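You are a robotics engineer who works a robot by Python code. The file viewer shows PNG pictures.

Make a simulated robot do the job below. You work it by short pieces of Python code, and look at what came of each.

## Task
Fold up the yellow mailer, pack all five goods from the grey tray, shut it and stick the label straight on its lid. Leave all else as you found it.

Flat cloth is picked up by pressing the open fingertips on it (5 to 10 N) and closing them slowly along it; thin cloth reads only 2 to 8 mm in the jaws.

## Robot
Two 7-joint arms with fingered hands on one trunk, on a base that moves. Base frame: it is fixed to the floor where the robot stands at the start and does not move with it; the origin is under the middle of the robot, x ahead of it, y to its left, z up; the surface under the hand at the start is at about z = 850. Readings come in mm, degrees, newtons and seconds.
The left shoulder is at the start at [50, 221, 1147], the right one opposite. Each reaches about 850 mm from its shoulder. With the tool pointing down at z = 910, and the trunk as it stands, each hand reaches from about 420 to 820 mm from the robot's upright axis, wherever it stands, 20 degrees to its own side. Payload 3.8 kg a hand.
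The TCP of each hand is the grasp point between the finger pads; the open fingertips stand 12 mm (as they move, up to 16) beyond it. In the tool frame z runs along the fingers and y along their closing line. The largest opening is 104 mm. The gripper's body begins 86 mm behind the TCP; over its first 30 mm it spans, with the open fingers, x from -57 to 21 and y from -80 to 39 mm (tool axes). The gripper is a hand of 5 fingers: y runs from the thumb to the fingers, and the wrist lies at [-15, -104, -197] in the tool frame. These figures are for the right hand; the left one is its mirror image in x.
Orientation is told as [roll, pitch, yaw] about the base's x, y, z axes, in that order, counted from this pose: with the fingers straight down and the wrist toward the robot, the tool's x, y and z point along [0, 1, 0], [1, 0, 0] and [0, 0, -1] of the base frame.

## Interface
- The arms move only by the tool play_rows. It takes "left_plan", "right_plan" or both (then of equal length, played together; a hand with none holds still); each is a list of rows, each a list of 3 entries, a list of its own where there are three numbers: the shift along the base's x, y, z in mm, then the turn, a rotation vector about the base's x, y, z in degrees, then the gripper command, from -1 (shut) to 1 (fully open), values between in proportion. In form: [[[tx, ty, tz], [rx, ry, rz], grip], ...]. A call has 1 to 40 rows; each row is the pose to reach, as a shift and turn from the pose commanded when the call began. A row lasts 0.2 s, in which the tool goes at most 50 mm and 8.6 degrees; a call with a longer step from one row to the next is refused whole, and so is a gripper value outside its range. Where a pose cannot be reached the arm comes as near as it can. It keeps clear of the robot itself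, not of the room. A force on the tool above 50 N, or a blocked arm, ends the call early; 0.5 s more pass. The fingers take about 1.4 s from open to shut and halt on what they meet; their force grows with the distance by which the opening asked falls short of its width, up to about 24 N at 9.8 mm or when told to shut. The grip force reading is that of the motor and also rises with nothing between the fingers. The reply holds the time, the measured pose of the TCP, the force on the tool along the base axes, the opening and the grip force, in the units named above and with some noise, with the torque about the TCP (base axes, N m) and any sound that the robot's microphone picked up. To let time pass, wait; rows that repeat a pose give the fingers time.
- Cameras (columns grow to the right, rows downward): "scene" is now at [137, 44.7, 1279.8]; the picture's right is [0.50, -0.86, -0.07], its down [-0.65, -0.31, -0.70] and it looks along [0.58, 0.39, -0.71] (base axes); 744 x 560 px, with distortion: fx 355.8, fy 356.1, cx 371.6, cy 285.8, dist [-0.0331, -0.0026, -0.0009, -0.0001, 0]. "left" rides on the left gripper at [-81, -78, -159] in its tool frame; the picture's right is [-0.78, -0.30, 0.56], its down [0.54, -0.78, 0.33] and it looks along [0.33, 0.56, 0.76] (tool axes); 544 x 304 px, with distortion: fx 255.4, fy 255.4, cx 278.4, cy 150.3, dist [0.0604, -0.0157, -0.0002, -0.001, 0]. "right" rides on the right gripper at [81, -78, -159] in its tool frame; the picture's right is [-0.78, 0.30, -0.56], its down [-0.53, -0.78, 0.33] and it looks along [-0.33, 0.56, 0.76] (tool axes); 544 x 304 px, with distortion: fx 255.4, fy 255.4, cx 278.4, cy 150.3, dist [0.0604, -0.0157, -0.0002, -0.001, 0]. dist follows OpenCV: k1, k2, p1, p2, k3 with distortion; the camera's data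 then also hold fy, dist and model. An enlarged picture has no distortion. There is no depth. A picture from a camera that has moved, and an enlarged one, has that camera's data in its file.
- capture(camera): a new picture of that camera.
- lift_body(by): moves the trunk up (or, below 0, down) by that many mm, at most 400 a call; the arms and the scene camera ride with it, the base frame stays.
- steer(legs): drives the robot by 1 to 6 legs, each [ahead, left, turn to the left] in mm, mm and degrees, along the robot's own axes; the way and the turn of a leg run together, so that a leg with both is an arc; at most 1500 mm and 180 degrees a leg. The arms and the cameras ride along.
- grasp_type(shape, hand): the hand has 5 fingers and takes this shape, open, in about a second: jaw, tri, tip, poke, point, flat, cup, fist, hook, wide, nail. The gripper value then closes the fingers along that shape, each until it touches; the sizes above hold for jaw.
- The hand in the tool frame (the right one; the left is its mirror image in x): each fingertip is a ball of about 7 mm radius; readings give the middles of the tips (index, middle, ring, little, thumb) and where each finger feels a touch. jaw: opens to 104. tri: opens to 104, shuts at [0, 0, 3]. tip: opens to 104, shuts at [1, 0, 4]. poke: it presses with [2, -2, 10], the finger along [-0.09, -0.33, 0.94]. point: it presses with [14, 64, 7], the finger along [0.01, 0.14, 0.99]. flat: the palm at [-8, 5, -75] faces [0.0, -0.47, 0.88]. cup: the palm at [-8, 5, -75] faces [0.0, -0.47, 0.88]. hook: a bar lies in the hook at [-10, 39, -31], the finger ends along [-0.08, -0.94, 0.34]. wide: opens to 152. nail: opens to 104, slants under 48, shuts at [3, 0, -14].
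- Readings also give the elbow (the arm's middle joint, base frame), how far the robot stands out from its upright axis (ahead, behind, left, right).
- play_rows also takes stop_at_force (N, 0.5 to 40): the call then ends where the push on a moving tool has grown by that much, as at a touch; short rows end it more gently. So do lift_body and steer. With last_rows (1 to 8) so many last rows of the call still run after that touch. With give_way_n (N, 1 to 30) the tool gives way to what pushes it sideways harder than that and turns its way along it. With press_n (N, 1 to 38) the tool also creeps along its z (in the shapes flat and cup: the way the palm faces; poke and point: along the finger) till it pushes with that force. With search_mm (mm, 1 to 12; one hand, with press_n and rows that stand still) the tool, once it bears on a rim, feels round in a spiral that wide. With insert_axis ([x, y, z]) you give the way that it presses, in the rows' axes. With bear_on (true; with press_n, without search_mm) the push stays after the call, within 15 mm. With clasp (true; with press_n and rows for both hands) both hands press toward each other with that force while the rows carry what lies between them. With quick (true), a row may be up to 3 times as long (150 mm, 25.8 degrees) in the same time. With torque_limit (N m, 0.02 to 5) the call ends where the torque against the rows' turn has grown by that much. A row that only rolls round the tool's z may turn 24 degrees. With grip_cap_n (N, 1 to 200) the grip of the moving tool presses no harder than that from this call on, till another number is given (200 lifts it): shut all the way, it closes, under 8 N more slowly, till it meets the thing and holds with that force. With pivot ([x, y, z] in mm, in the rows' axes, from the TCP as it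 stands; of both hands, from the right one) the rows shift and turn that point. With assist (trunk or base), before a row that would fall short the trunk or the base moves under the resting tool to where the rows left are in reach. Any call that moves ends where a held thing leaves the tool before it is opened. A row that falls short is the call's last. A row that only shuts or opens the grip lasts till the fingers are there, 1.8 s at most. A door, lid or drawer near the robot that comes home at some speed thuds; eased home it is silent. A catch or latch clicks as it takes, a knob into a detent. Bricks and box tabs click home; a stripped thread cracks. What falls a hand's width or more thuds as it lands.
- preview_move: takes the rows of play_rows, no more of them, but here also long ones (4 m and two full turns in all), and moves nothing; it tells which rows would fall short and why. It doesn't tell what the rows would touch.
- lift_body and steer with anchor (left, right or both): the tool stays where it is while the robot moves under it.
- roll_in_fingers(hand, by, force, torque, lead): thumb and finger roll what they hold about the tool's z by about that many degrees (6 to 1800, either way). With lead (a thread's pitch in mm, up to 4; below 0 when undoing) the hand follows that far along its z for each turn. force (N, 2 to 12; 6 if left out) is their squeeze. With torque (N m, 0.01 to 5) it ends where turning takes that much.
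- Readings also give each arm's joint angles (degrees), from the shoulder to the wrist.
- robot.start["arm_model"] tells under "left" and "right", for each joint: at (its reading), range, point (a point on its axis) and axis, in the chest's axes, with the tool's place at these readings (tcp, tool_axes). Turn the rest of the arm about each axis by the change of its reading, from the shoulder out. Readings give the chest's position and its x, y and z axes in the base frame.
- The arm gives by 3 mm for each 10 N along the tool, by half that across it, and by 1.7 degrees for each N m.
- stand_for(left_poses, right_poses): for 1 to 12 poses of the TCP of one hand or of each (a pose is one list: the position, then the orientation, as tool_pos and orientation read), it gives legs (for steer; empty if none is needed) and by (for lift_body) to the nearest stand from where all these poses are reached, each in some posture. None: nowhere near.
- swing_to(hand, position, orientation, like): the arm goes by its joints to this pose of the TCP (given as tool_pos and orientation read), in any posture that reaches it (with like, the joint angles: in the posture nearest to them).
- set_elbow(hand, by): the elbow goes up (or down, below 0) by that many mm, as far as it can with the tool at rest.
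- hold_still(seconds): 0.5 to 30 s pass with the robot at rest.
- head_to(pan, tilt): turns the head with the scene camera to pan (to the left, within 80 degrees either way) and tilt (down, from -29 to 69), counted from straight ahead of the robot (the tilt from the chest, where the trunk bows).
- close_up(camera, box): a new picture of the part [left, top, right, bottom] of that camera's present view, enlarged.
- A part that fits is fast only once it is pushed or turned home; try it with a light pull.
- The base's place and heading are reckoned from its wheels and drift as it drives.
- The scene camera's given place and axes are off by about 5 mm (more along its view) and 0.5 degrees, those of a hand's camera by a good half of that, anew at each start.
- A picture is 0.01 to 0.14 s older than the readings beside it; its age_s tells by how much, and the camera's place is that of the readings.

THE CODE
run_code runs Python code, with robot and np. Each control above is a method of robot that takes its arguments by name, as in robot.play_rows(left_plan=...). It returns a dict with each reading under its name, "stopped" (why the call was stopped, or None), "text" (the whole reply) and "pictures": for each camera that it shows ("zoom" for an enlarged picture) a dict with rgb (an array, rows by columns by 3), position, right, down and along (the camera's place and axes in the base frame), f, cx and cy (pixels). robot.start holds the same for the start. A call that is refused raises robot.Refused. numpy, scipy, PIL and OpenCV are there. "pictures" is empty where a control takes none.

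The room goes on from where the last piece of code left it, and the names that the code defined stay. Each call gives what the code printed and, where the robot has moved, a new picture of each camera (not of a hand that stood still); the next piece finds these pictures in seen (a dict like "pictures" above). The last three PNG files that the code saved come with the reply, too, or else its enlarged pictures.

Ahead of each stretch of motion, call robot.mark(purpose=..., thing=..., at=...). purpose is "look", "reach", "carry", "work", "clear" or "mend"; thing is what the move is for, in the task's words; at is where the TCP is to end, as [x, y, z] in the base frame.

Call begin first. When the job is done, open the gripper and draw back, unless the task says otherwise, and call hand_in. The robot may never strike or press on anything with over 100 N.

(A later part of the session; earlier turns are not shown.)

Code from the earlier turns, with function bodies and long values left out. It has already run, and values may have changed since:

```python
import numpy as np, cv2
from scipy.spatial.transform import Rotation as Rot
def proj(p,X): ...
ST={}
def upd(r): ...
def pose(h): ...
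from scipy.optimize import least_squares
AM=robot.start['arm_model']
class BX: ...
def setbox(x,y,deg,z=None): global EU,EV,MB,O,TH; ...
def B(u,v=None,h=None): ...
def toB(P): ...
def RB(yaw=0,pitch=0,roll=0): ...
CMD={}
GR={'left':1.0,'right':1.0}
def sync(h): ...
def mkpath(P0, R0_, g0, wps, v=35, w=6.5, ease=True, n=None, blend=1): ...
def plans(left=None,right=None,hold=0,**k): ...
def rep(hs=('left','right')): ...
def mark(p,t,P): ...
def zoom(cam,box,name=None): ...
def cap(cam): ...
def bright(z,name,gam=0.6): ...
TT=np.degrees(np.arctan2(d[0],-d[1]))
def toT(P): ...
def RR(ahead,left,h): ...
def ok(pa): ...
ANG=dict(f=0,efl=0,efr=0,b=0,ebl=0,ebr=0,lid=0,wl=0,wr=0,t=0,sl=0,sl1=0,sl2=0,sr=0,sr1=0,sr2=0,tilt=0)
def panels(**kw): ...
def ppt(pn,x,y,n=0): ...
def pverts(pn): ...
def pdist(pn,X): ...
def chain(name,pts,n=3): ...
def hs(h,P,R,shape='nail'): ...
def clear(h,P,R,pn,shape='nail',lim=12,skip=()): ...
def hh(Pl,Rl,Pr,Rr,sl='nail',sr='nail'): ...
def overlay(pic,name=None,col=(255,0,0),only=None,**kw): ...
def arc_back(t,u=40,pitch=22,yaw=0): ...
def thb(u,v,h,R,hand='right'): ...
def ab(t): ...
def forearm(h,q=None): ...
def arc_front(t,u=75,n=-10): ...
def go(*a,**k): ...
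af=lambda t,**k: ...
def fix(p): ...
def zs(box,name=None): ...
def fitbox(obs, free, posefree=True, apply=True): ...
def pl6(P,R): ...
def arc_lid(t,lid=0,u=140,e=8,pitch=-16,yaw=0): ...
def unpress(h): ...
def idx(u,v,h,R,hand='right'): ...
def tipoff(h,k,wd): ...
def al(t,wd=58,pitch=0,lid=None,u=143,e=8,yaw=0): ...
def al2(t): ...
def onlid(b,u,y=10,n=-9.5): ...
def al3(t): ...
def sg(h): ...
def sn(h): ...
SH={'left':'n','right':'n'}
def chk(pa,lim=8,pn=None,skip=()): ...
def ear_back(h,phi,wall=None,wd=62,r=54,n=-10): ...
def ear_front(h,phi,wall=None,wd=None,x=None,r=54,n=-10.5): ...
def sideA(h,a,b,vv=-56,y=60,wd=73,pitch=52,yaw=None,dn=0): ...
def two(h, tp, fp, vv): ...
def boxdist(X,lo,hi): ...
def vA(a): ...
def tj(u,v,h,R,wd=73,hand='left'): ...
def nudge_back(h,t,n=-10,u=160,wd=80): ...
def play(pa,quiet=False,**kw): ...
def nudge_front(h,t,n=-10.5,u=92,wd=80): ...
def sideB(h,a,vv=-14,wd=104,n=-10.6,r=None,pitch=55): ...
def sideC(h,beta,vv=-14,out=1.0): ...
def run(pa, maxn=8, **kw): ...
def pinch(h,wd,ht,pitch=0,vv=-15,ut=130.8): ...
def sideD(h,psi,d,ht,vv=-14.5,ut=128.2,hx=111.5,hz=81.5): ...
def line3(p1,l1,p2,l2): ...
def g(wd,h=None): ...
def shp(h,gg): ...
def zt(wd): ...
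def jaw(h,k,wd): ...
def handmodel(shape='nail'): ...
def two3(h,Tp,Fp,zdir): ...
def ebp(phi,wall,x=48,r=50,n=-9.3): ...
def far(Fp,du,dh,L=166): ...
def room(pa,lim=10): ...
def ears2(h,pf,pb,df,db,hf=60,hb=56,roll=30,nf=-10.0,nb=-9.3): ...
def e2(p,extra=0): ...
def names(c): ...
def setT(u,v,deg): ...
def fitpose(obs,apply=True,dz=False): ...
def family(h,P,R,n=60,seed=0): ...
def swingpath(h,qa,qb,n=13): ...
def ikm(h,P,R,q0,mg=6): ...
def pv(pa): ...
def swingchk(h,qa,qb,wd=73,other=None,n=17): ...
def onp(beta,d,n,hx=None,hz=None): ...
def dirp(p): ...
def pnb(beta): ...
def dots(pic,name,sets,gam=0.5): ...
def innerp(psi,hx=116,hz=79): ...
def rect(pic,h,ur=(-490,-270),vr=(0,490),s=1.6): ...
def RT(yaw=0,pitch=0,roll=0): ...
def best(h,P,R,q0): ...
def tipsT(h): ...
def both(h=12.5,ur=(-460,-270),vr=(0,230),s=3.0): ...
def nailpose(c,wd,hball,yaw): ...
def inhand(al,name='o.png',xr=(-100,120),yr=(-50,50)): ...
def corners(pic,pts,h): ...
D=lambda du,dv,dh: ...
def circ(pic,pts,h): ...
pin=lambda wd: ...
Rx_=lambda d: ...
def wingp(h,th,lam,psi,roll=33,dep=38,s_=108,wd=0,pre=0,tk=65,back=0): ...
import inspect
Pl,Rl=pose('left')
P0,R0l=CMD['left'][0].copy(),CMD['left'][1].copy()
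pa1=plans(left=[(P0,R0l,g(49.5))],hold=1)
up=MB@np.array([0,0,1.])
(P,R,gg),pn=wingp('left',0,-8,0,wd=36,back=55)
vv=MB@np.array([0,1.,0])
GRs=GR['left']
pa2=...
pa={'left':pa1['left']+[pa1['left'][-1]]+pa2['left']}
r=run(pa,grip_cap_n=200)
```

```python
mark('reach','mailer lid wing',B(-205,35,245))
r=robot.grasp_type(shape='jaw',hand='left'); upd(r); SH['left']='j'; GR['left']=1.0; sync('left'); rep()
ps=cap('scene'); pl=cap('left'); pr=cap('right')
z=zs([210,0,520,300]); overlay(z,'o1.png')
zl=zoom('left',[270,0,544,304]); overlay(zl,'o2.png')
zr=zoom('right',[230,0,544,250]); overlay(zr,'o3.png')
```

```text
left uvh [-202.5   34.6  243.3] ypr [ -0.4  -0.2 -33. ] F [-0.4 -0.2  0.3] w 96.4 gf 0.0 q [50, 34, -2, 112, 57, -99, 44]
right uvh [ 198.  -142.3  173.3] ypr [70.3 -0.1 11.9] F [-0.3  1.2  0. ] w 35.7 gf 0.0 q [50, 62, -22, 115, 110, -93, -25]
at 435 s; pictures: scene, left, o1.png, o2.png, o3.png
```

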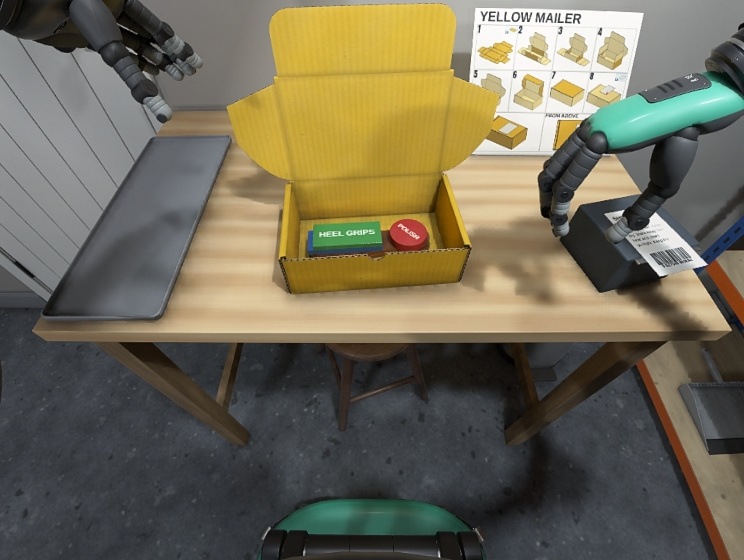

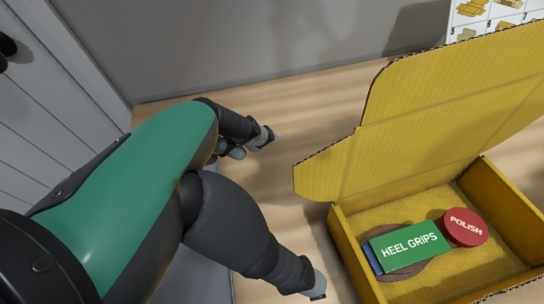

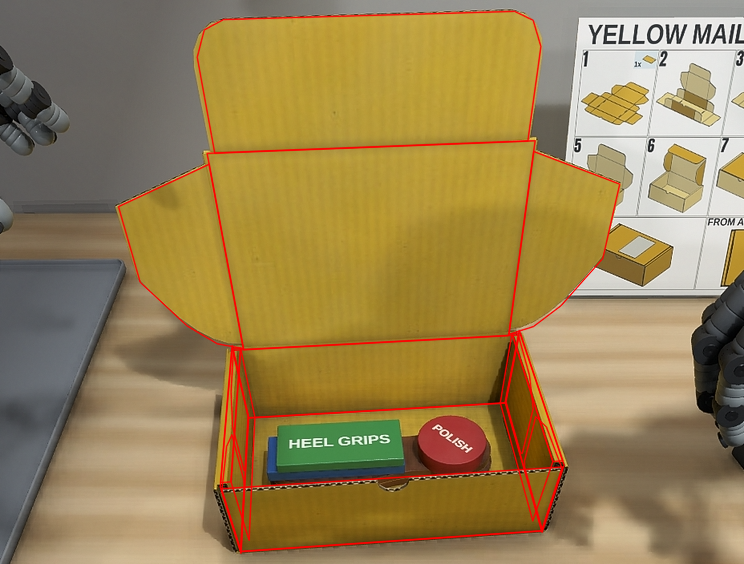

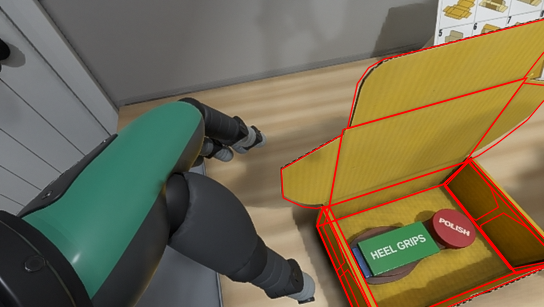

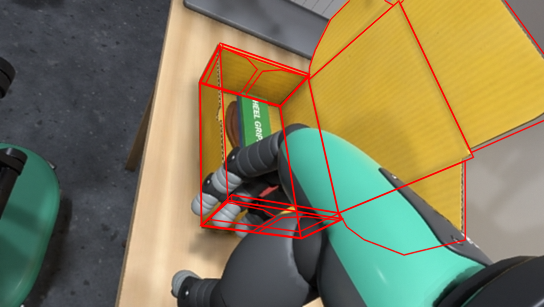

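```python
print((MB.T@RB(0,30,0)).round(2)); print(Rx_(30).round(2))
pn=panels(); print(list(pn.keys())); print(np.round(ppt(pn['t'],0,52,0),1),np.round(ppt(pn['t'],52,0,0),1),np.round(ppt(pn['t'],0,52,5),1))
def tuckp(lam,phi,pitch,roll=20,dep=52,wd=0,u=0,back=0,dv=0,dh=0):
    pn=panels(lid=lam,t=phi)
    c=np.array(ppt(pn['t'],u,dep,-1.1),float)+[0,dv,dh]
    R_=MB@Rx_(pitch)@MB.T@RB(0,0,roll)
    return (B(*c)-R_@np.array([0,0,3.+back]),R_,g(wd)),pn
seq=[(-8,2,-6),(-7,10,20),(-6,30,42),(-5,60,62),(-5,90,72),(-5,120,75)]
for roll in (0,20,35):
    q=np.array(ST['right_joint angles'],float); print('roll',roll)
    for s in seq:
        (P,R,gg),pn=tuckp(*s,roll=roll)
        q,e1,e2_=ikm('right',P,R,q); print(s,toB(P).round(0),q.round(0),round(e1,1),round(e2_,1),clear('right',P,R,pn,shape=shp('right',gg),lim=5))
print(AM['right']['range'])
```

```text
[[-1.   0.   0. ]
 [ 0.   0.9  0.5]
 [ 0.   0.5 -0.9]]
[[ 1.   0.   0. ]
 [ 0.   0.9 -0.5]
 [ 0.   0.5  0.9]]
['base', 'f', 'efl', 'efr', 'b', 'ebl', 'ebr', 'lid', 'wl', 'sl', 'sl1', 'sl2', 'wr', 'sr', 'sr1', 'sr2', 't']
[  0.   99.9 271.3] [ 52.   94.5 219.6] [  0.   94.9 271.8]
roll 0
(-8, 2, -6) [ -0. 101. 274.] [ 99.   6. -56.  64.  51. -99.  41.] 0.0 0.0 {('ttip', 't'): -1.1, ('thb', 't'): 2.7, ('itip', 't'): 1.6, ('fin', 't'): 4.6}
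(-7, 10, 20) [ -0.  89. 275.] [ 90.  19. -60.  97.  33. -90.  56.] 0.0 0.0 {('ttip', 't'): -1.3, ('itip', 't'): -3.1, ('fin', 't'): -0.5}
(-6, 30, 42) [  0.  67. 270.] [ 82.  27. -67. 116.   8. -84.  68.] 0.0 0.0 {('ttip', 't'): -1.3, ('itip', 't'): -3.3, ('fin', 't'): -0.8}
(-5, 60, 62) [  0.  42. 253.] [ 76.  32. -78. 123. -24. -82.  81.] 0.0 0.0 {('ttip', 't'): -1.1, ('thb', 't'): 4.6, ('itip', 't'): -0.4, ('fin', 't'): 2.5}
(-5, 90, 72) [ -0.  32. 227.] [ 72.  33. -86. 121. -43. -82.  90.] 0.0 0.0 {('ttip', 't'): -1.4, ('thb', 't'): -0.3, ('itip', 't'): 1.2}
(-5, 120, 75) [  0.  37. 200.] [ 70.  32. -89. 117. -50. -82.  95.] 0.0 0.0 {('ttip', 't'): -3.2, ('thb', 't'): 0.3, ('itip', 't'): -0.8}
roll 20
(-8, 2, -6) [  1. 101. 274.] [ 91.  13. -47.  73.  58. -91.  49.] 0.0 0.0 {('ttip', 't'): -1.1, ('thb', 't'): 2.1, ('itip', 't'): 1.6, ('fin', 't'): 4.6}
(-7, 10, 20) [  1.  89. 275.] [ 78.  25. -48. 102.  39. -77.  57.] 0.0 0.0 {('ttip', 't'): -1.3, ('itip', 't'): 0.4, ('fin', 't'): -0.2}
(-6, 30, 42) [  1.  67. 270.] [ 66.  32. -50. 119.  14. -63.  64.] 0.0 0.0 {('ttip', 't'): -1.3, ('itip', 't'): 0.3, ('fin', 't'): -0.5}
(-5, 60, 62) [  1.  43. 253.] [ 49.  35. -51. 126. -22. -49.  75.] 0.0 0.0 {('ttip', 't'): -1.1, ('thb', 't'): 4.2, ('itip', 't'): 1.2, ('fin', 't'): 2.6}
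(-5, 90, 72) [  1.  33. 227.] [ 39.  35. -51. 124. -49. -40.  89.] 0.0 0.0 {('ttip', 't'): -1.4, ('thb', 't'): -1.1, ('itip', 't'): -0.1}
(-5, 120, 75) [  1.  37. 200.] [ 35.  34. -52. 119. -64. -37. 100.] 0.0 0.0 {('ttip', 't'): -3.2, ('thb', 't'): -1.1, ('itip', 't'): -4.5}
roll 35
(-8, 2, -6) [  2. 101. 274.] [ 83.  18. -41.  79.  63. -83.  54.] 0.0 0.0 {('ttip', 't'): -1.1, ('thb', 't'): 1.5, ('itip', 't'): 1.6, ('fin', 't'): 4.6}
(-7, 10, 20) [  2.  90. 274.] [ 69.  27. -40. 103.  46. -65.  55.] 0.0 0.0 {('ttip', 't'): -1.3, ('itip', 't'): 0.4, ('fin', 't'): -0.4}
(-6, 30, 42) [  2.  68. 270.] [ 54.  32. -38. 117.  25. -48.  56.] 0.0 0.0 {('ttip', 't'): -1.3, ('itip', 't'): 0.3, ('fin', 't'): -0.7}
(-5, 60, 62) [  2.  43. 252.] [ 33.  28. -32. 123.   2. -26.  51.] 0.0 0.0 {('ttip', 't'): -1.1, ('thb', 't'): 3.6, ('itip', 't'): 1.2, ('fin', 't'): 2.5}
(-5, 90, 72) [  2.  33. 227.] [ 22.  22. -28. 120.  -7.  -9.  46.] 0.0 0.0 {('ttip', 't'): -1.4, ('thb', 't'): -2.2, ('itip', 't'): -1.7, ('fin', 't'): 4.7}
(-5, 120, 75) [  2.  37. 200.] [ 19.  19. -27. 115. -10.  -0.  43.] 0.0 0.0 {('ttip', 't'): -3.1, ('thb', 't'): -3.8, ('itip', 't'): -6.0, ('fin', 't'): 2.9}
[[-66.0, 170.0], [-23.0, 147.0], [-147.0, 147.0], [2.0, 144.0], [-164.0, 164.0], [-115.0, 115.0], [-172.0, 172.0]]
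at 435 s; pictures: none, as the robot has not moved
```

```python
(Pg,Rg,_),pn=tuckp(-8,2,4,wd=40)
(Pb,Rb,_),_=tuckp(-8,2,4,wd=40,back=48)
pa=plans(right=[(B(130,-50,275),RB(40,4,16),g(40),42),(B(35,60,335),RB(5,4,20),g(40),40),(Pb,Rb,g(40),25),(Pg,Rg,g(40),16)])
chk(pa); room(pa); assert ok(pa)
q=np.array(ST['right_joint angles'],float)
for p in pa['right'][::3]:
    q,e1,e2_=ikm('right',p[0],p[1],q); print(toB(p[0]).round(0),q.round(0),round(e1,1))
```

```text
17 rows; near: {} hands (158, 'cam', 'cam', 16)
room {}
[ 192. -136.  182.] [ 52.  61. -23. 114. 109. -93. -22.] 0.0
[152. -81. 241.] [ 66.  52. -28. 109. 100. -91.  -0.] 0.0
[107. -24. 289.] [ 78.  42. -34. 103.  86. -89.  21.] 0.0
[ 56.  35. 322.] [ 88.  30. -42.  95.  70. -89.  41.] 0.0
[ 18.  96. 320.] [ 93.  20. -49.  82.  58. -87.  51.] 0.0
[  3. 100. 279.] [ 89.  20. -51.  84.  55. -84.  53.] 0.0
at 437 s; pictures: scene
```

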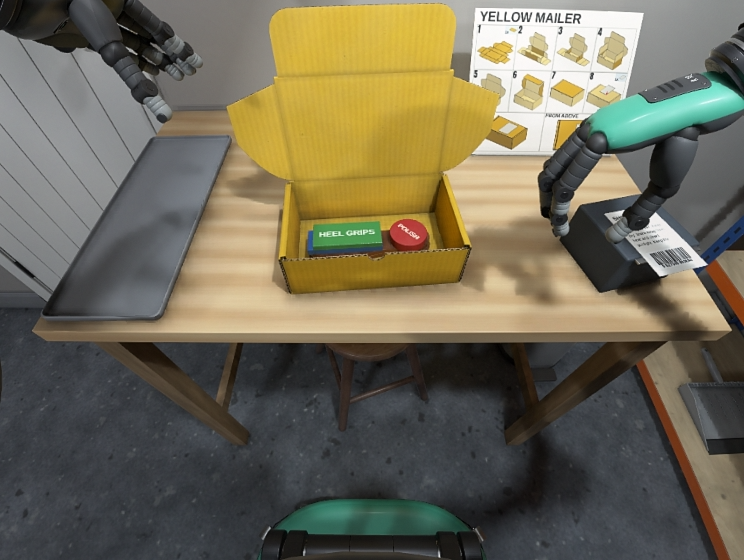

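```python
mark('reach','mailer tuck flap',Pg)
r=play(pa); print(r['stopped'])
pl=cap('left'); overlay(pl,'o2.png')
```

```text
> right joints allow a turn about the tool's z of: [90.0, -100.0]
right uvh [  3.4  99.6 272.3] ypr [ 0.1  4.  19.9] F [-0.2  0.5 -0.3] w 39.4 gf 0.0 q [89, 21, -53, 85, 56, -82, 54]
None
at 442 s; pictures: scene, right, o2.png
```

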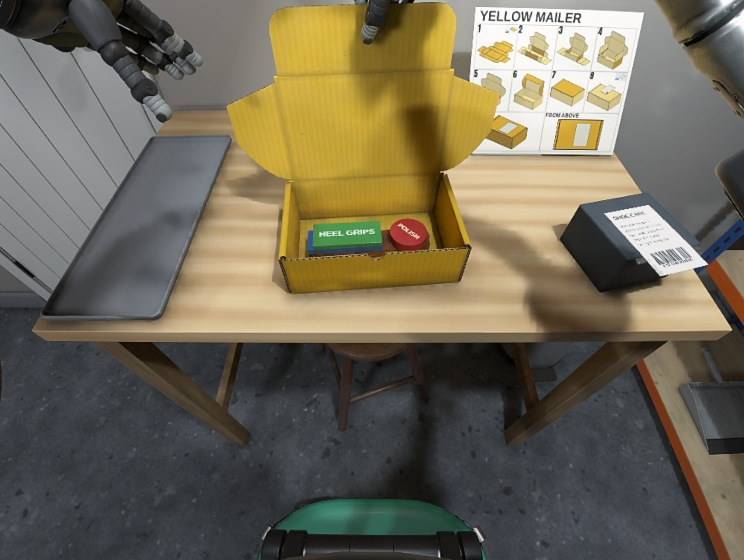

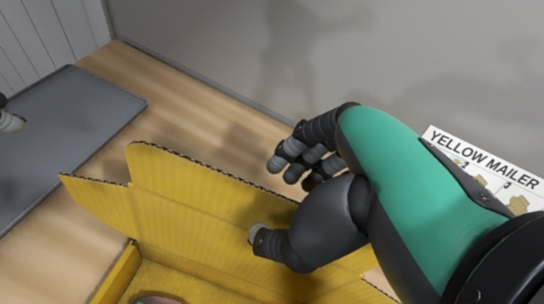

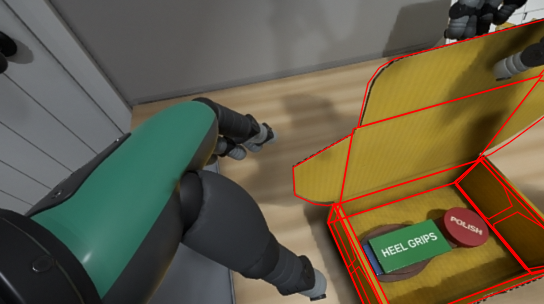

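```python
zdisp=zs([550,170,730,305]); zsheet=zs([470,100,630,165])
mark('work','mailer tuck flap',tuckp(-6,35,48)[0][0])
pa=plans(right=[(Pg,Rg,-1)],hold=2)
r=run(pa); print(ST.get('right_touch'))
wps=[tuckp(-8,6,14)[0]+(10,),tuckp(-7,16,30)[0]+(10,),tuckp(-6,35,48)[0]+(10,)]
pa=plans(right=wps,w=5,hold=2); assert ok(pa)
r=run(pa); print(r['stopped'],ST['right_wrist_torque'],ST.get('right_touch'))
pl=cap('left'); overlay(pl,'o2.png',lid=-6,t=35)
z=zs([210,0,520,300]); overlay(z,'o1.png',lid=-6,t=35)
```

```text
> left_mean force: [0.0, -0.03, -0.06]
  > right_mean force: [-0.01, -0.13, -0.03]
  > right_touch: [[4.7, 1.8, 2.7], [-10.0, 0.9, 1.6], [-26.9, -0.9, -1.2], [-42.2, -1.4, -12.9], [0.2, -1.2, 1.9]]
  > right joints allow a turn about the tool's z of: [90.0, -100.0]
right uvh [  2.4 100.  271.7] ypr [ 0.2  4.  20. ] F [-0.3 -0.2 -1. ] w 3.1 gf 24.7 q [89, 21, -53, 85, 56, -82, 54]
[[4.7, 1.8, 2.7], [-10.0, 0.9, 1.6], [-26.9, -0.9, -1.2], [-42.2, -1.4, -12.9], [0.2, -1.2, 1.9]]
  > left_mean force: [0.12, 0.21, 0.0]
  > right_mean force: [-0.83, 0.05, 3.15]
  > right_touch: [[6.1, 4.8, 1.4], [-9.6, 0.4, 0.0], [-26.4, -1.9, -3.0], [-42.1, -0.5, -14.5], [0.8, -1.1, 3.4]]
  > right joints allow a turn about the tool's z of: [80.0, -50.0]
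right uvh [  3.9  61.5 269.1] ypr [ 0.6 47.8 19.7] F [-0.1 -1.2  3.1] w 3.2 gf 24.1 q [68, 38, -57, 122, 6, -58, 73]
None [-0.16, 0.13, 0.09] [[6.1, 4.8, 1.4], [-9.6, 0.4, 0.0], [-26.4, -1.9, -3.0], [-42.1, -0.5, -14.5], [0.8, -1.1, 3.4]]
at 453 s; pictures: scene, right, o2.png, o1.png
```

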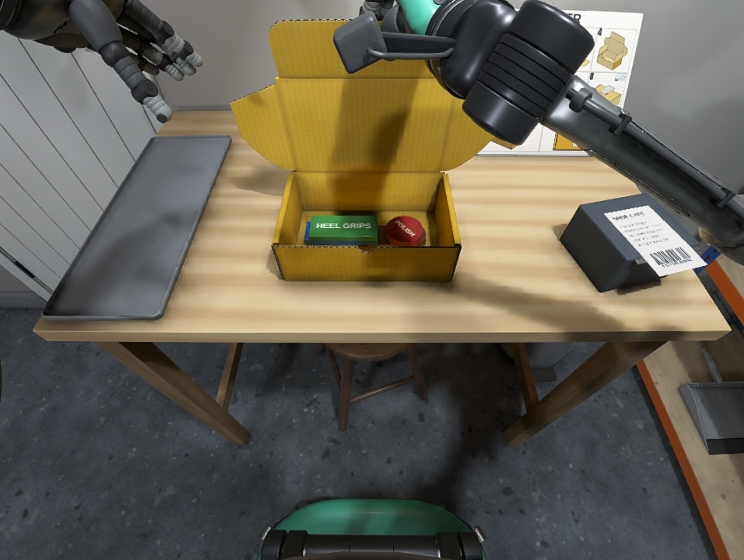

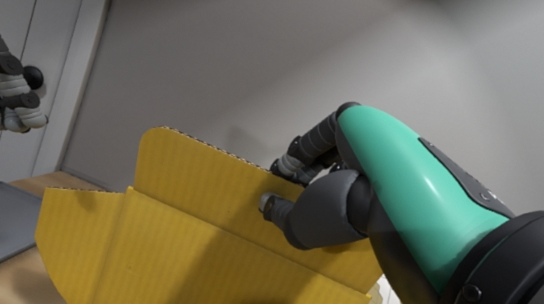

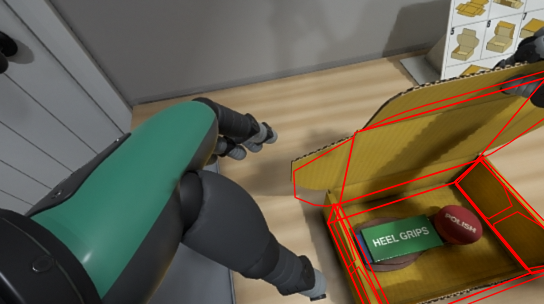

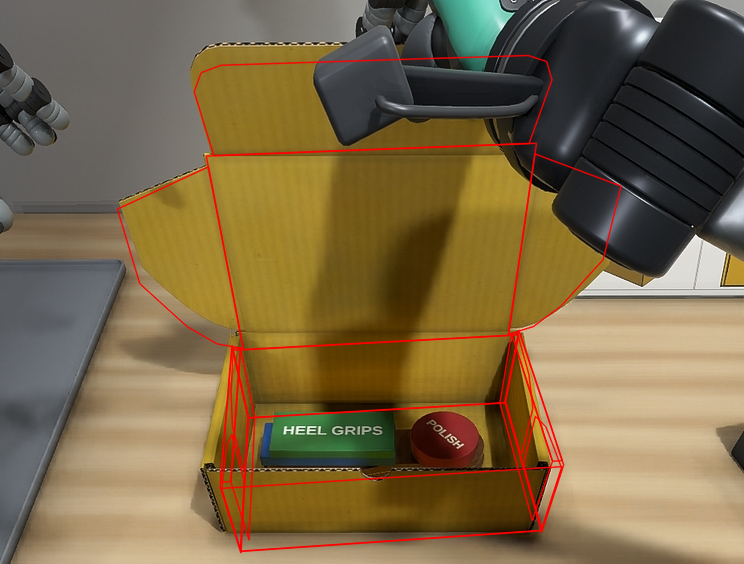

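```python
z1=zs([215,10,485,300]); bright(z1,'a.png',0.8)
pl=cap('left'); zl=zoom('left',[280,40,544,304]); bright(zl,'b.png',0.7)
pr=cap('right'); zr=zoom('right',[20,100,400,304]); bright(zr,'c.png',0.7)
print(z1['rgb'].shape,zl['rgb'].shape,zr['rgb'].shape)
```

```text
(564, 744, 3) (307, 544, 3) (307, 544, 3)
at 457 s; pictures: a.png, b.png, c.png
```

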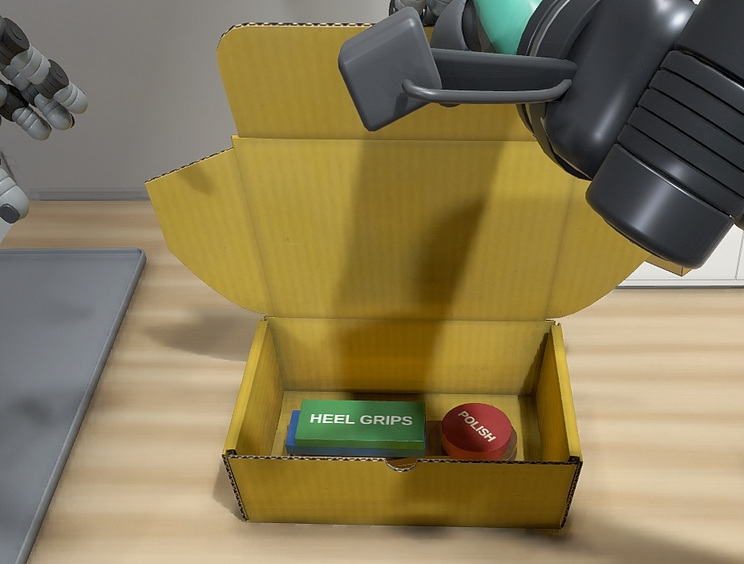

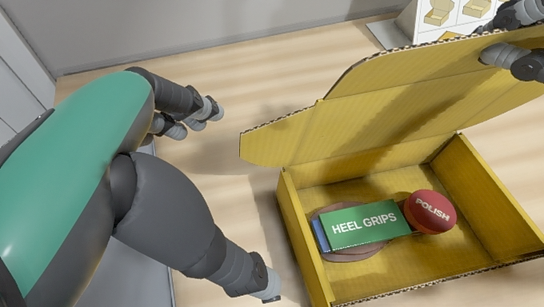

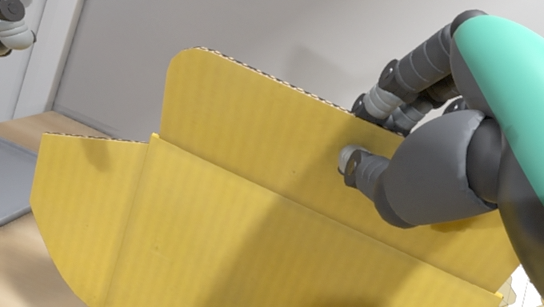

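```python
def fitall(obs,x0,names,edges=(),apply=True):
    c=toT(B(0,0,0)); p0=np.r_[c[0],c[1],TH-TT,x0]
    def f(p):
        setT(*p[:3]); pn=panels(**dict(zip(names,p[3:]))); o=[]
        for pic,uv,X in obs:
            Xb=np.array(ppt(pn[X[0]],*X[1:])) if isinstance(X[0],str) else np.array(X,float)
            Xw=B(*Xb); d=np.linalg.norm(Xw-np.array(pic['position']))
            o+=list((np.ravel(proj(pic,Xw))[:2]-np.array(uv))*d/pic['f'])
        for pic,uv,X1,X2 in edges:
            A=[B(*(np.array(ppt(pn[X[0]],*X[1:])) if isinstance(X[0],str) else np.array(X,float))) for X in (X1,X2)]
            a,b=[np.ravel(proj(pic,x))[:2] for x in A]; d=np.linalg.norm((A[0]+A[1])/2-np.array(pic['position']))
            t=(b-a)/np.linalg.norm(b-a); e=np.array(uv)-a; o.append((t[0]*e[1]-t[1]*e[0])*d/pic['f'])
        return o
    s=least_squares(f,p0,loss='soft_l1',f_scale=1.5); setT(*(s.x[:3] if apply else p0[:3]))
    print('pose',s.x[:3].round(1),dict(zip(names,s.x[3:].round(1))),'res',np.round(s.fun,1).tolist())
    if apply: ANG.update(dict(zip(names,map(float,s.x[3:]))))
    return s.x
obs=[(z1,(245,520),(-118,-76,0)),(z1,(565,527),(118,-76,0)),(z1,(222,455),(-119,-76,79)),(z1,(582,459),(119,-76,79)),(z1,(263,318),(-119,73,81)),(z1,(558,323),(119,73,81)),
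(z1,(233,137),('lid',-111,143.5)),(z1,(146,182),('wl',114,66)),(zl,(319,99),('lid',-111,143.5)),(zl,(241,134),('wl',114,66)),(zl,(282,170),(-119,73,81)),(zl,(459,132),(119,73,81)),
(zr,(153,134),('lid',-111,143.5)),(zr,(502,296),('lid',111,143.5)),(zr,(43,134),('wl',114,66))]
ed=[(zr,(205,49),('t',-90,69.5),('t',90,69.5)),(zr,(350,112),('t',-90,69.5),('t',90,69.5)),(z1,(300,26),('t',-90,69.5),('t',90,69.5)),(zl,(400,50),('t',-90,69.5),('t',90,69.5))]
x=fitall(obs,[0,25,0],['lid','t','wl'],ed)
overlay(z1,'a.png'); overlay(zl,'b.png'); overlay(zr,'c.png')
rep(['right'])
pn=panels(); 
def inpanel(name,Xw,pn=None):
    pn=panels() if pn is None else pn
    o=np.array(ppt(pn[name],0,0,0)); M=np.array([np.array(ppt(pn[name],*e))-o for e in ((1,0,0),(0,1,0),(0,0,1))])
    return (toB(Xw)-o)@M.T
P,R=pose('right'); print([inpanel('t',P+R@np.array(t)).round(1) for t in ST['right_fingertips']])
```

```text
pose [ -3.  166.4  -0.8] {'lid': np.float64(4.1), 't': np.float64(14.2), 'wl': np.float64(2.9)} res [6.8, 1.9, -5.8, 0.1, 5.5, -2.0, -2.1, -1.3, -0.5, -2.0, -1.2, -3.3, -0.2, -0.2, -0.2, 1.6, -4.0, 4.0, -0.6, 4.1, 1.9, 1.1, 0.6, 3.3, 2.3, -1.3, 4.0, -0.1, 1.6, -1.6, 2.6, 1.7, 0.6, -3.1]
right uvh [  3.5  43.8 269.1] ypr [ 6.6 47.8 19.7] F [-0.  -1.2  3.1] w 3.2 gf 24.1 q [68, 38, -57, 122, 6, -58, 73]
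[array([-3. , 55.2, -3.1]), array([11.9, 48.6, -4. ]), array([27.8, 45.7, -5.8]), array([47.3, 49.9, -6.1]), array([ 2.3, 50.6,  8.4])]
at 457 s; pictures: a.png, b.png, c.png
```

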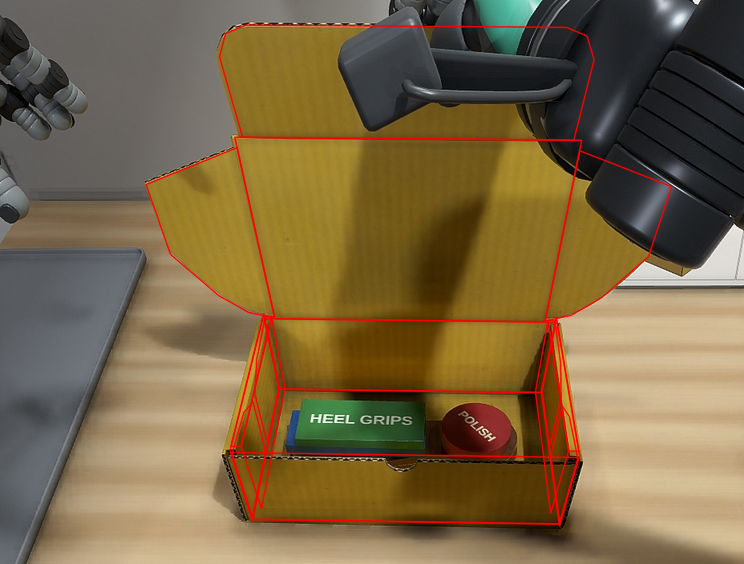

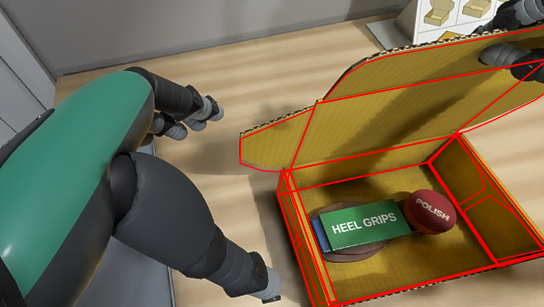

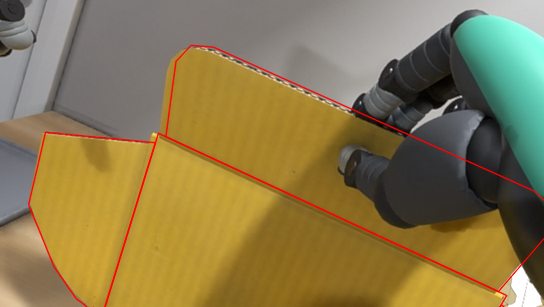

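```python
def tuck2(lam,phi,lead,roll=20,dep=51,wd=0,u=2.5,back=0,n=0.5):
    pn=panels(lid=lam,t=phi)
    c=np.array(ppt(pn['t'],u,dep,n),float)
    Rt=MB@Rx_(lam+phi)@MB.T@RB(0,0,roll)
    R_=Rt@Rot.from_euler('x',-lead,degrees=True).as_matrix()
    return (B(*c)-R_@np.array([0,0,3.+back]),R_,g(wd))
P,R=CMD['right'][:2]
for ld in (25,30,35):
    p=tuck2(4.1,15,ld); print(ld,toB(p[0]).round(1),toB(P).round(1),np.degrees(Rot.from_matrix(MB.T@p[1]@R.T@MB).as_rotvec()).round(1))
seq=[(3,26,28),(2,40,22),(0,62,8),(-2,90,-14),(-3,120,-38)]
q=np.array(ST['right_joint angles'],float)
for s in seq:
    p=tuck2(*s); q,e1,e2_=ikm('right',p[0],p[1],q); print(s,toB(p[0]).round(0),q.round(0),round(e1,1),(MB.T@p[1][:,2]).round(2))
```

```text
25 [  3.4  45.  270.7] [  0.6  45.2 268.1] [ -5.6   4.4 -13. ]
30 [  3.4  44.9 270.5] [  0.6  45.2 268.1] [ -0.9   5.6 -14.4]
35 [  3.3  44.7 270.3] [  0.6  45.2 268.1] [  3.8   6.7 -15.8]
(3, 26, 28) [  3.  39. 267.] [ 62.  30. -61. 123. -20. -72.  85.] 0.0 [-0.3  0.8 -0.5]
(2, 40, 22) [  3.  32. 260.] [ 60.  33. -64. 123. -31. -67.  90.] 0.0 [-0.3  0.9 -0.4]
(0, 62, 8) [  4.  27. 245.] [ 57.  37. -67. 123. -42. -60.  95.] 0.0 [-0.3  0.9 -0.3]
(-2, 90, -14) [  3.  26. 223.] [ 57.  40. -71. 121. -51. -54.  97.] 0.0 [-0.3  0.9 -0.3]
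(-3, 120, -38) [  3.  34. 198.] [ 57.  39. -74. 116. -62. -53.  97.] 0.0 [-0.3  0.9 -0.2]
at 457 s; pictures: none, as the robot has not moved
```

```python
wps=[tuck2(3,26,26)+(7,),tuck2(2,40,20)+(8,),tuck2(0,62,6)+(9,)]
for i,w_ in enumerate(wps): wps[i]=(w_[0]+MB@np.array([-1.,0,-1.5]),)+w_[1:]
pa=plans(right=wps,w=5,hold=2); assert ok(pa)
mark('work','mailer tuck flap',wps[-1][0])
r=run(pa); print(r['stopped'],MB.T@ST['right_mean force'],MB.T@ST['right_wrist_torque'],ST.get('right_touch'))
z1=zs([215,10,485,300]); overlay(z1,'a.png',lid=0,t=62)
zl=zoom('left',[280,40,544,304]); overlay(zl,'b.png',lid=0,t=62)
pr=cap('right'); overlay(pr,'c.png',lid=0,t=62)
```

```text
> left_mean force: [-0.14, -0.1, 0.02]
  > right_mean force: [-3.37, 0.42, 11.36]
  > right_touch: [[5.9, 4.0, 3.5], [-9.5, 1.2, 1.4], [-27.4, -1.3, -1.1], -, [-1.0, -0.2, 1.3]]
  > right joints allow a turn about the tool's z of: [110.0, -240.0]
right uvh [  3.2  22.4 250. ] ypr [-5.3 68.  25. ] F [-1.2 -3.7 10.6] w 3.2 gf 23.8 q [57, 37, -65, 124, -39, -60, 92]
None [-1.2 -3.2 11.4] [ 0.  -0.1 -0. ] [[5.9, 4.0, 3.5], [-9.5, 1.2, 1.4], [-27.4, -1.3, -1.1], None, [-1.0, -0.2, 1.3]]
at 464 s; pictures: scene, right, a.png, b.png, c.png
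```

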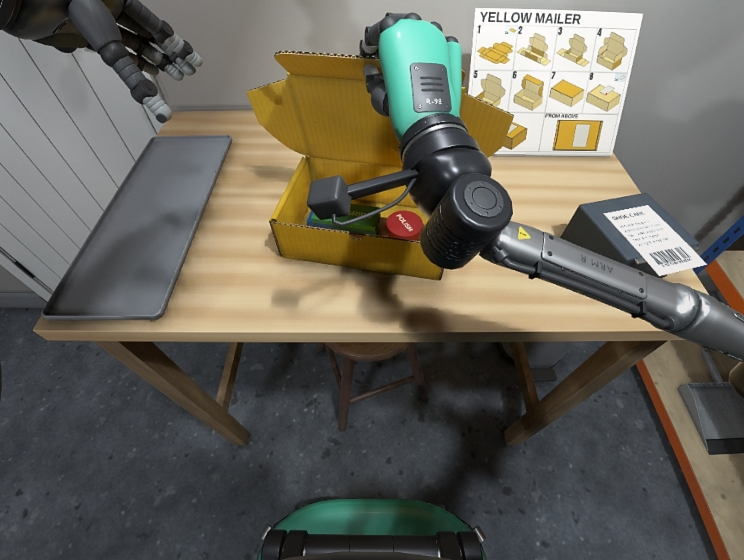

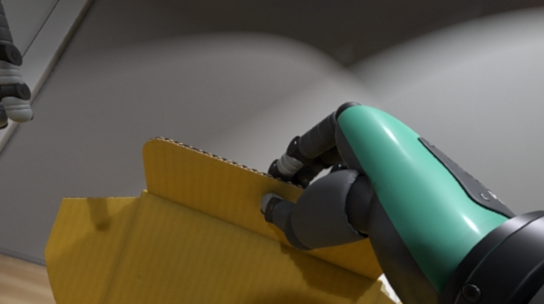

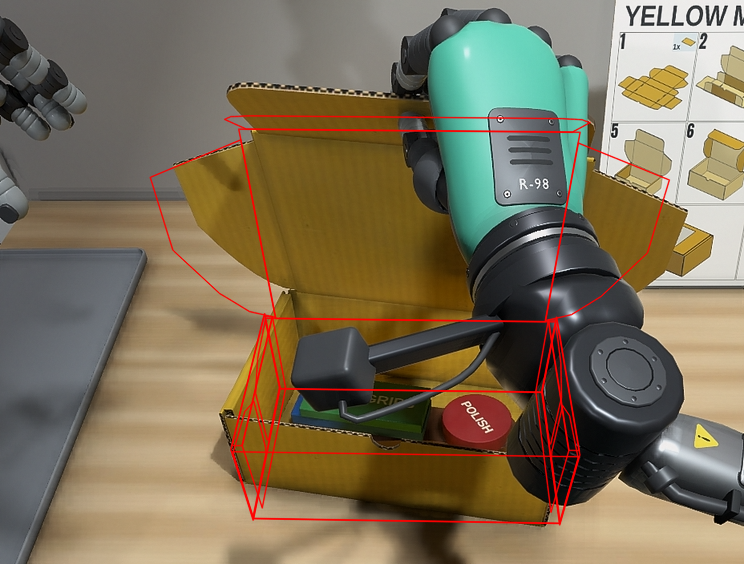

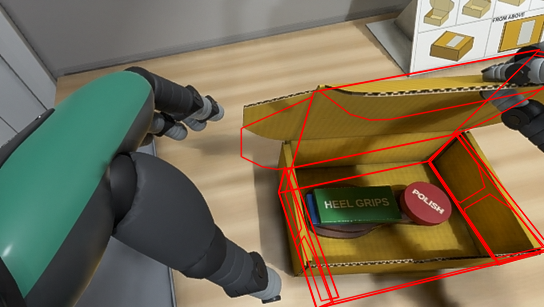

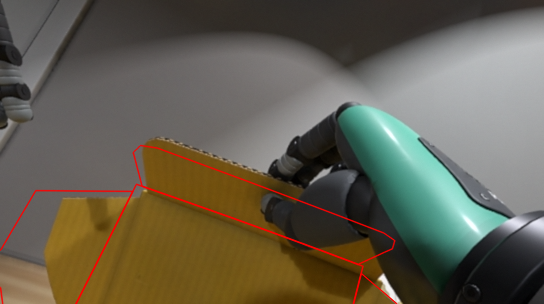

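```python
bright(z1,'a.png',0.7); zl=zoom('left',[290,70,544,290]); bright(zl,'b.png',0.6); zr=zoom('right',[20,100,400,304]); bright(zr,'c.png',0.6)
```

```text
at 467 s; pictures: a.png, b.png, c.png
```

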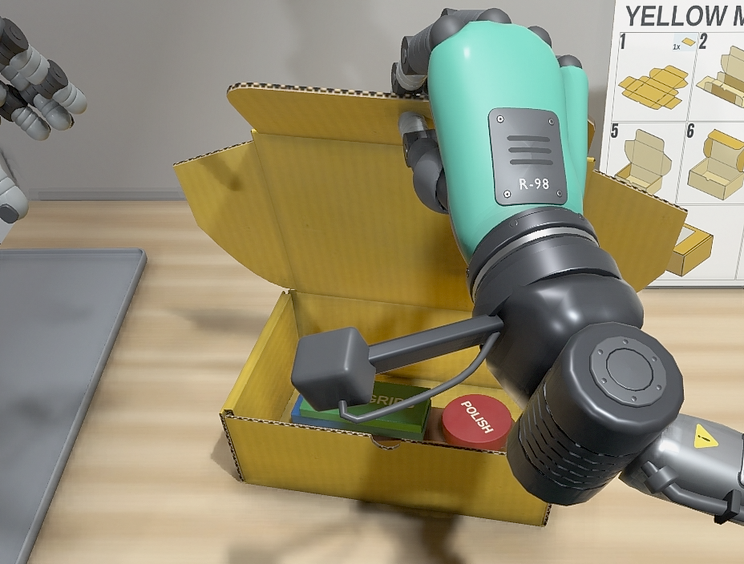

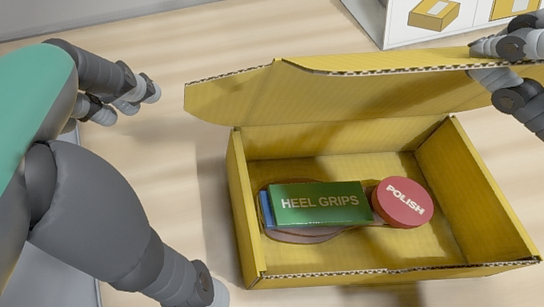

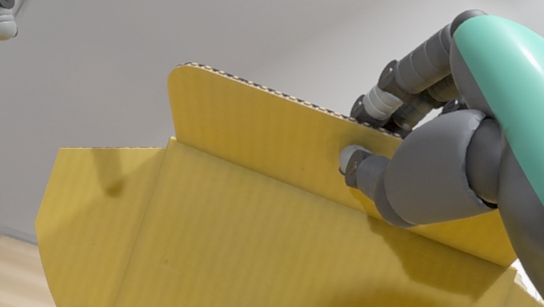

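```python
obs=[(z1,(240,482),(-113,-76,0)),(z1,(546,526),(113,-76,0)),(z1,(220,413),(-116,-76,79)),(z1,(283,290),(-117,73,81)),
(z1,(251,130),('lid',-111,143.5)),(z1,(174,165),('wl',114,66)),(z1,(687,210),('wr',114,66)),(zl,(276,59),('lid',-111,143.5)),(zl,(186,85),('wl',114,66)),(zl,(232,128),(-117,73,81)),(zl,(454,115),(117,73,81)),(zl,(259,278),(-116,-76,79)),(zl,(541,261),(116,-76,79)),
(zr,(171,137),('lid',-111,143.5)),(zr,(516,268),('lid',111,143.5)),(zr,(59,148),('wl',114,66))]
ed=[(zr,(195,66),('t',-90,69.5),('t',90,69.5)),(zr,(350,119),('t',-90,69.5),('t',90,69.5)),(z1,(300,90),('t',-90,69.5),('t',90,69.5)),(zl,(400,71),('t',-90,69.5),('t',90,69.5))]
x=fitall(obs,[8,35,2,0],['lid','t','wl','wr'],ed)
overlay(z1,'a.png'); overlay(zl,'b.png'); overlay(zr,'c.png')
rep(['right']); P,R=pose('right'); print([inpanel('t',P+R@np.array(t)).round(1) for t in ST['right_fingertips']])
def moms(h='right'):
    P,R=pose(h); F=-MB.T@np.array(ST[h+'_mean force']); M=-1000*MB.T@np.array(ST[h+'_wrist_torque']); pn=panels(); p=toB(P)
    print('on card F',F.round(1),'M',M.round(0))
    for nm in ('t','lid'):
        c=np.array(ppt(pn[nm],0,0,0)); print(nm,(M+np.cross(p-c,F)).round(0))
    print('base',(M+np.cross(p,F)).round(0))
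moms()
```

```text
pose [ -4.2 184.4 -10. ] {'lid': np.float64(10.7), 't': np.float64(40.0), 'wl': np.float64(3.8), 'wr': np.float64(2.3)} res [10.7, 2.7, -11.1, -0.7, 5.7, -0.2, 2.8, -0.5, 0.5, -2.4, -1.7, -0.4, -1.2, -0.1, -3.2, 1.1, -0.7, 3.2, 4.6, 1.9, -5.7, 3.6, 4.5, -2.4, -10.9, 0.9, 1.3, -0.6, 1.6, -0.0, 1.1, -1.6, 2.8, 1.5, -1.0, -0.4]
right uvh [  3.9   5.1 250. ] ypr [ 3.9 68.  25. ] F [-0.5 -3.9 10.6] w 3.2 gf 23.8 q [57, 37, -65, 124, -39, -60, 92]
[array([-2.3, 54.8, -5. ]), array([11.8, 47.3, -5.6]), array([28.6, 41.5, -4.1]), array([46.2, 46.8, -6.8]), array([ 3.7, 51. ,  7.1])]
on card F [  0.7   3.3 -11.4] M [-30. 113.  40.]
t [353. 179.  84.]
lid [186. 280. 103.]
base [-917.  336.   49.]
at 467 s; pictures: a.png, b.png, c.png
```

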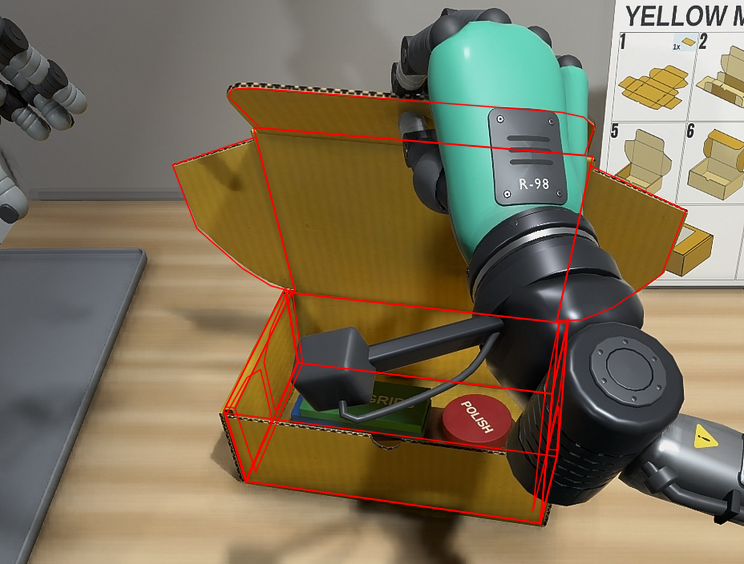

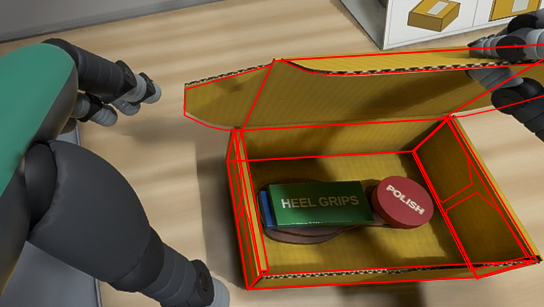

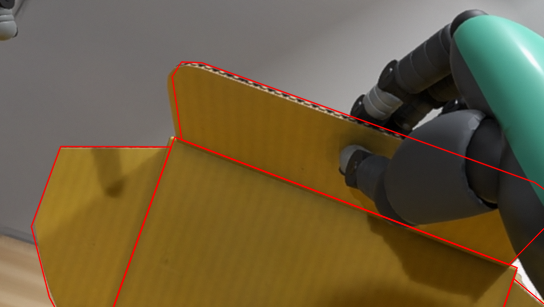

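```python
obs=[(z1,(240,482),(-121,-76,0)),(z1,(546,526),(121,-76,0)),(z1,(220,413),(-121,-76,79)),(z1,(283,290),(-119,73,81)),
(z1,(251,130),('lid',-111,143.5)),(z1,(174,165),('wl',114,66)),(z1,(687,210),('wr',114,66)),(zl,(276,59),('lid',-111,143.5)),(zl,(186,85),('wl',114,66)),(zl,(232,128),(-119,73,81)),(zl,(454,115),(119,73,81)),(zl,(259,278),(-121,-76,79)),(zl,(541,261),(121,-76,79)),
(zr,(171,137),('lid',-111,143.5)),(zr,(516,268),('lid',111,143.5)),(zr,(59,148),('wl',114,66))]
x=fitall(obs,[8,35,2,0],['lid','t','wl','wr'],ed)
print(toB(pose('left')[0]).round(0))
def wallp(v=-35,h=67,yaw=-90,pitch=12,roll=0,wd=40,back=0,u=-116.5):
    R_=RB(yaw,pitch,roll); return (B(u,v,h)-R_@np.array([0,0,3.+back]),R_,g(wd))
q0=np.array(ST['left_joint angles'],float)
for a in [(-90,0,0),(-90,12,0),(-90,12,20),(-90,12,-20),(-80,12,0),(-80,12,20),(-80,12,-20)]:
    p=wallp(yaw=a[0],pitch=a[1],roll=a[2]); q,e1,e2_=ikm('left',p[0],p[1],q0)
    print(a,(MB.T@p[1][:,2]).round(2),q.round(0),round(e1,1),round(e2_,1),[clear('left',p[0],p[1],panels(lid=l,t=t),shape=shp('left',p[2]),lim=10) for l,t in ((11,40),(5,90),(5,120))], hh(p[0],p[1],*pose('right'),shp('left',p[2]),shp('right',-1)))
```

```text
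pose [ -3.5 184.1  -9.7] {'lid': np.float64(10.6), 't': np.float64(40.1), 'wl': np.float64(3.4), 'wr': np.float64(2.9)} res [3.6, 2.2, -1.9, 0.3, 1.5, -0.2, 0.9, -0.2, 0.9, -2.2, -1.4, -0.3, -0.7, -0.0, -2.6, 1.3, -0.2, 3.4, 3.0, 2.6, -2.9, 3.0, 0.2, -1.3, -2.2, -0.2, 1.6, -0.5, 1.9, -0.1, 1.3, -1.6, 2.9, 1.6, -0.9, -0.5]
[-192.  -55.  244.]
(-90, 0, 0) [ 0.  0. -1.] [  57.   20.  -23.   77.   73. -107.  -66.] 0.0 0.0 [{}, {}, {('palm', 't'): 4.0}] (104, 'fin', 'ttip')
(-90, 12, 0) [ 0.2  0.  -1. ] [  54.   18.  -15.   74.   78. -107.  -71.] 0.0 0.0 [{}, {}, {}] (116, 'fin', 'ttip')
(-90, 12, 20) [ 0.2  0.3 -0.9] [ 40.  24. -11.  94.  78. -92. -77.] 0.0 0.0 [{}, {}, {}] (115, 'fin', 'ttip')
(-90, 12, -20) [ 0.2 -0.3 -0.9] [  74.   19.  -43.   43.   99. -109.  -71.] 0.0 0.0 [{('palm', 'wl'): -6.7}, {('palm', 'wl'): 2.4}, {('palm', 'wl'): 2.4}] (118, 'fin', 'ttip')
(-80, 12, 0) [ 0.2  0.  -1. ] [  49.   21.  -14.   82.   77. -100.  -62.] 0.0 0.0 [{('itip', 'sl1'): 7.6, ('itip', 'sl2'): 7.6}, {('itip', 'sl1'): 7.6, ('itip', 'sl2'): 7.6}, {('itip', 'sl1'): 7.6, ('itip', 'sl2'): 7.6}] (120, 'fin', 'ttip')
(-80, 12, 20) [ 0.1  0.4 -0.9] [ 37.  28. -13. 101.  74. -84. -67.] 0.0 0.0 [{('itip', 'sl1'): 8.3, ('itip', 'sl2'): 8.3}, {('itip', 'sl1'): 8.3, ('itip', 'sl2'): 8.3}, {('itip', 'sl1'): 8.3, ('itip', 'sl2'): 8.3}] (116, 'fin', 'ttip')
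(-80, 12, -20) [ 0.2 -0.3 -0.9] [  63.   18.  -23.   55.   85. -109.  -60.] 0.0 0.0 [{('palm', 'wl'): 2.7, ('fin', 'sl1'): 9.6, ('itip', 'sl1'): 6.9, ('fin', 'sl2'): 9.6, ('itip', 'sl2'): 5.9}, {('fin', 'sl1'): 9.6, ('itip', 'sl1'): 6.9, ('fin', 'sl2'): 9.6, ('itip', 'sl2'): 5.9}, {('fin', 'sl1'): 9.6, ('itip', 'sl1'): 6.9, ('fin', 'sl2'): 9.6, ('itip', 'sl2'): 5.9}] (121, 'fin', 'ttip')
at 467 s; pictures: none, as the robot has not moved
```

```python
pw=wallp(roll=15); pb=wallp(roll=15,back=50)
pa=plans(left=[(B(-170,-75,185),RB(-45,6,-8),g(60),35),pb+(25,),pw+(14,)],w=7.5)
chk(pa); room(pa); assert ok(pa)
mark('reach','mailer left wall',pw[0])
r=play(pa); print(r['stopped'])
zl=cap('left'); overlay(zl,'b.png')
P,R=pose('left'); print([toB(P+R@np.array(t)).round(1) for t in ST['left_fingertips']])
```

```text
20 rows; near: {} hands (102, 'fin', 'ttip', 15)
room {}
  > right_touch: [[5.9, 3.0, 3.3], [-9.4, 1.6, 2.0], [-27.3, -1.3, -2.3], -, [-0.9, -1.2, 2.0]]
  > left joints allow a turn about the tool's z of: [120.0, -170.0]
left uvh [-118.9  -37.3   70.4] ypr [-89.8  12.1  14.9] F [ 0.7 -0.7  1. ] w 39.7 gf 0.1 q [45, 27, -17, 90, 83, -92, -74]
None
[array([-91.6, -42.4,  70.8]), array([-92. , -24.7,  75. ]), array([-93.2, -11.2,  82.7]), array([-94.7,   0.9,  98.8]), array([-145.4,  -37.3,   61.5])]
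at 474 s; pictures: scene, left, b.png
```

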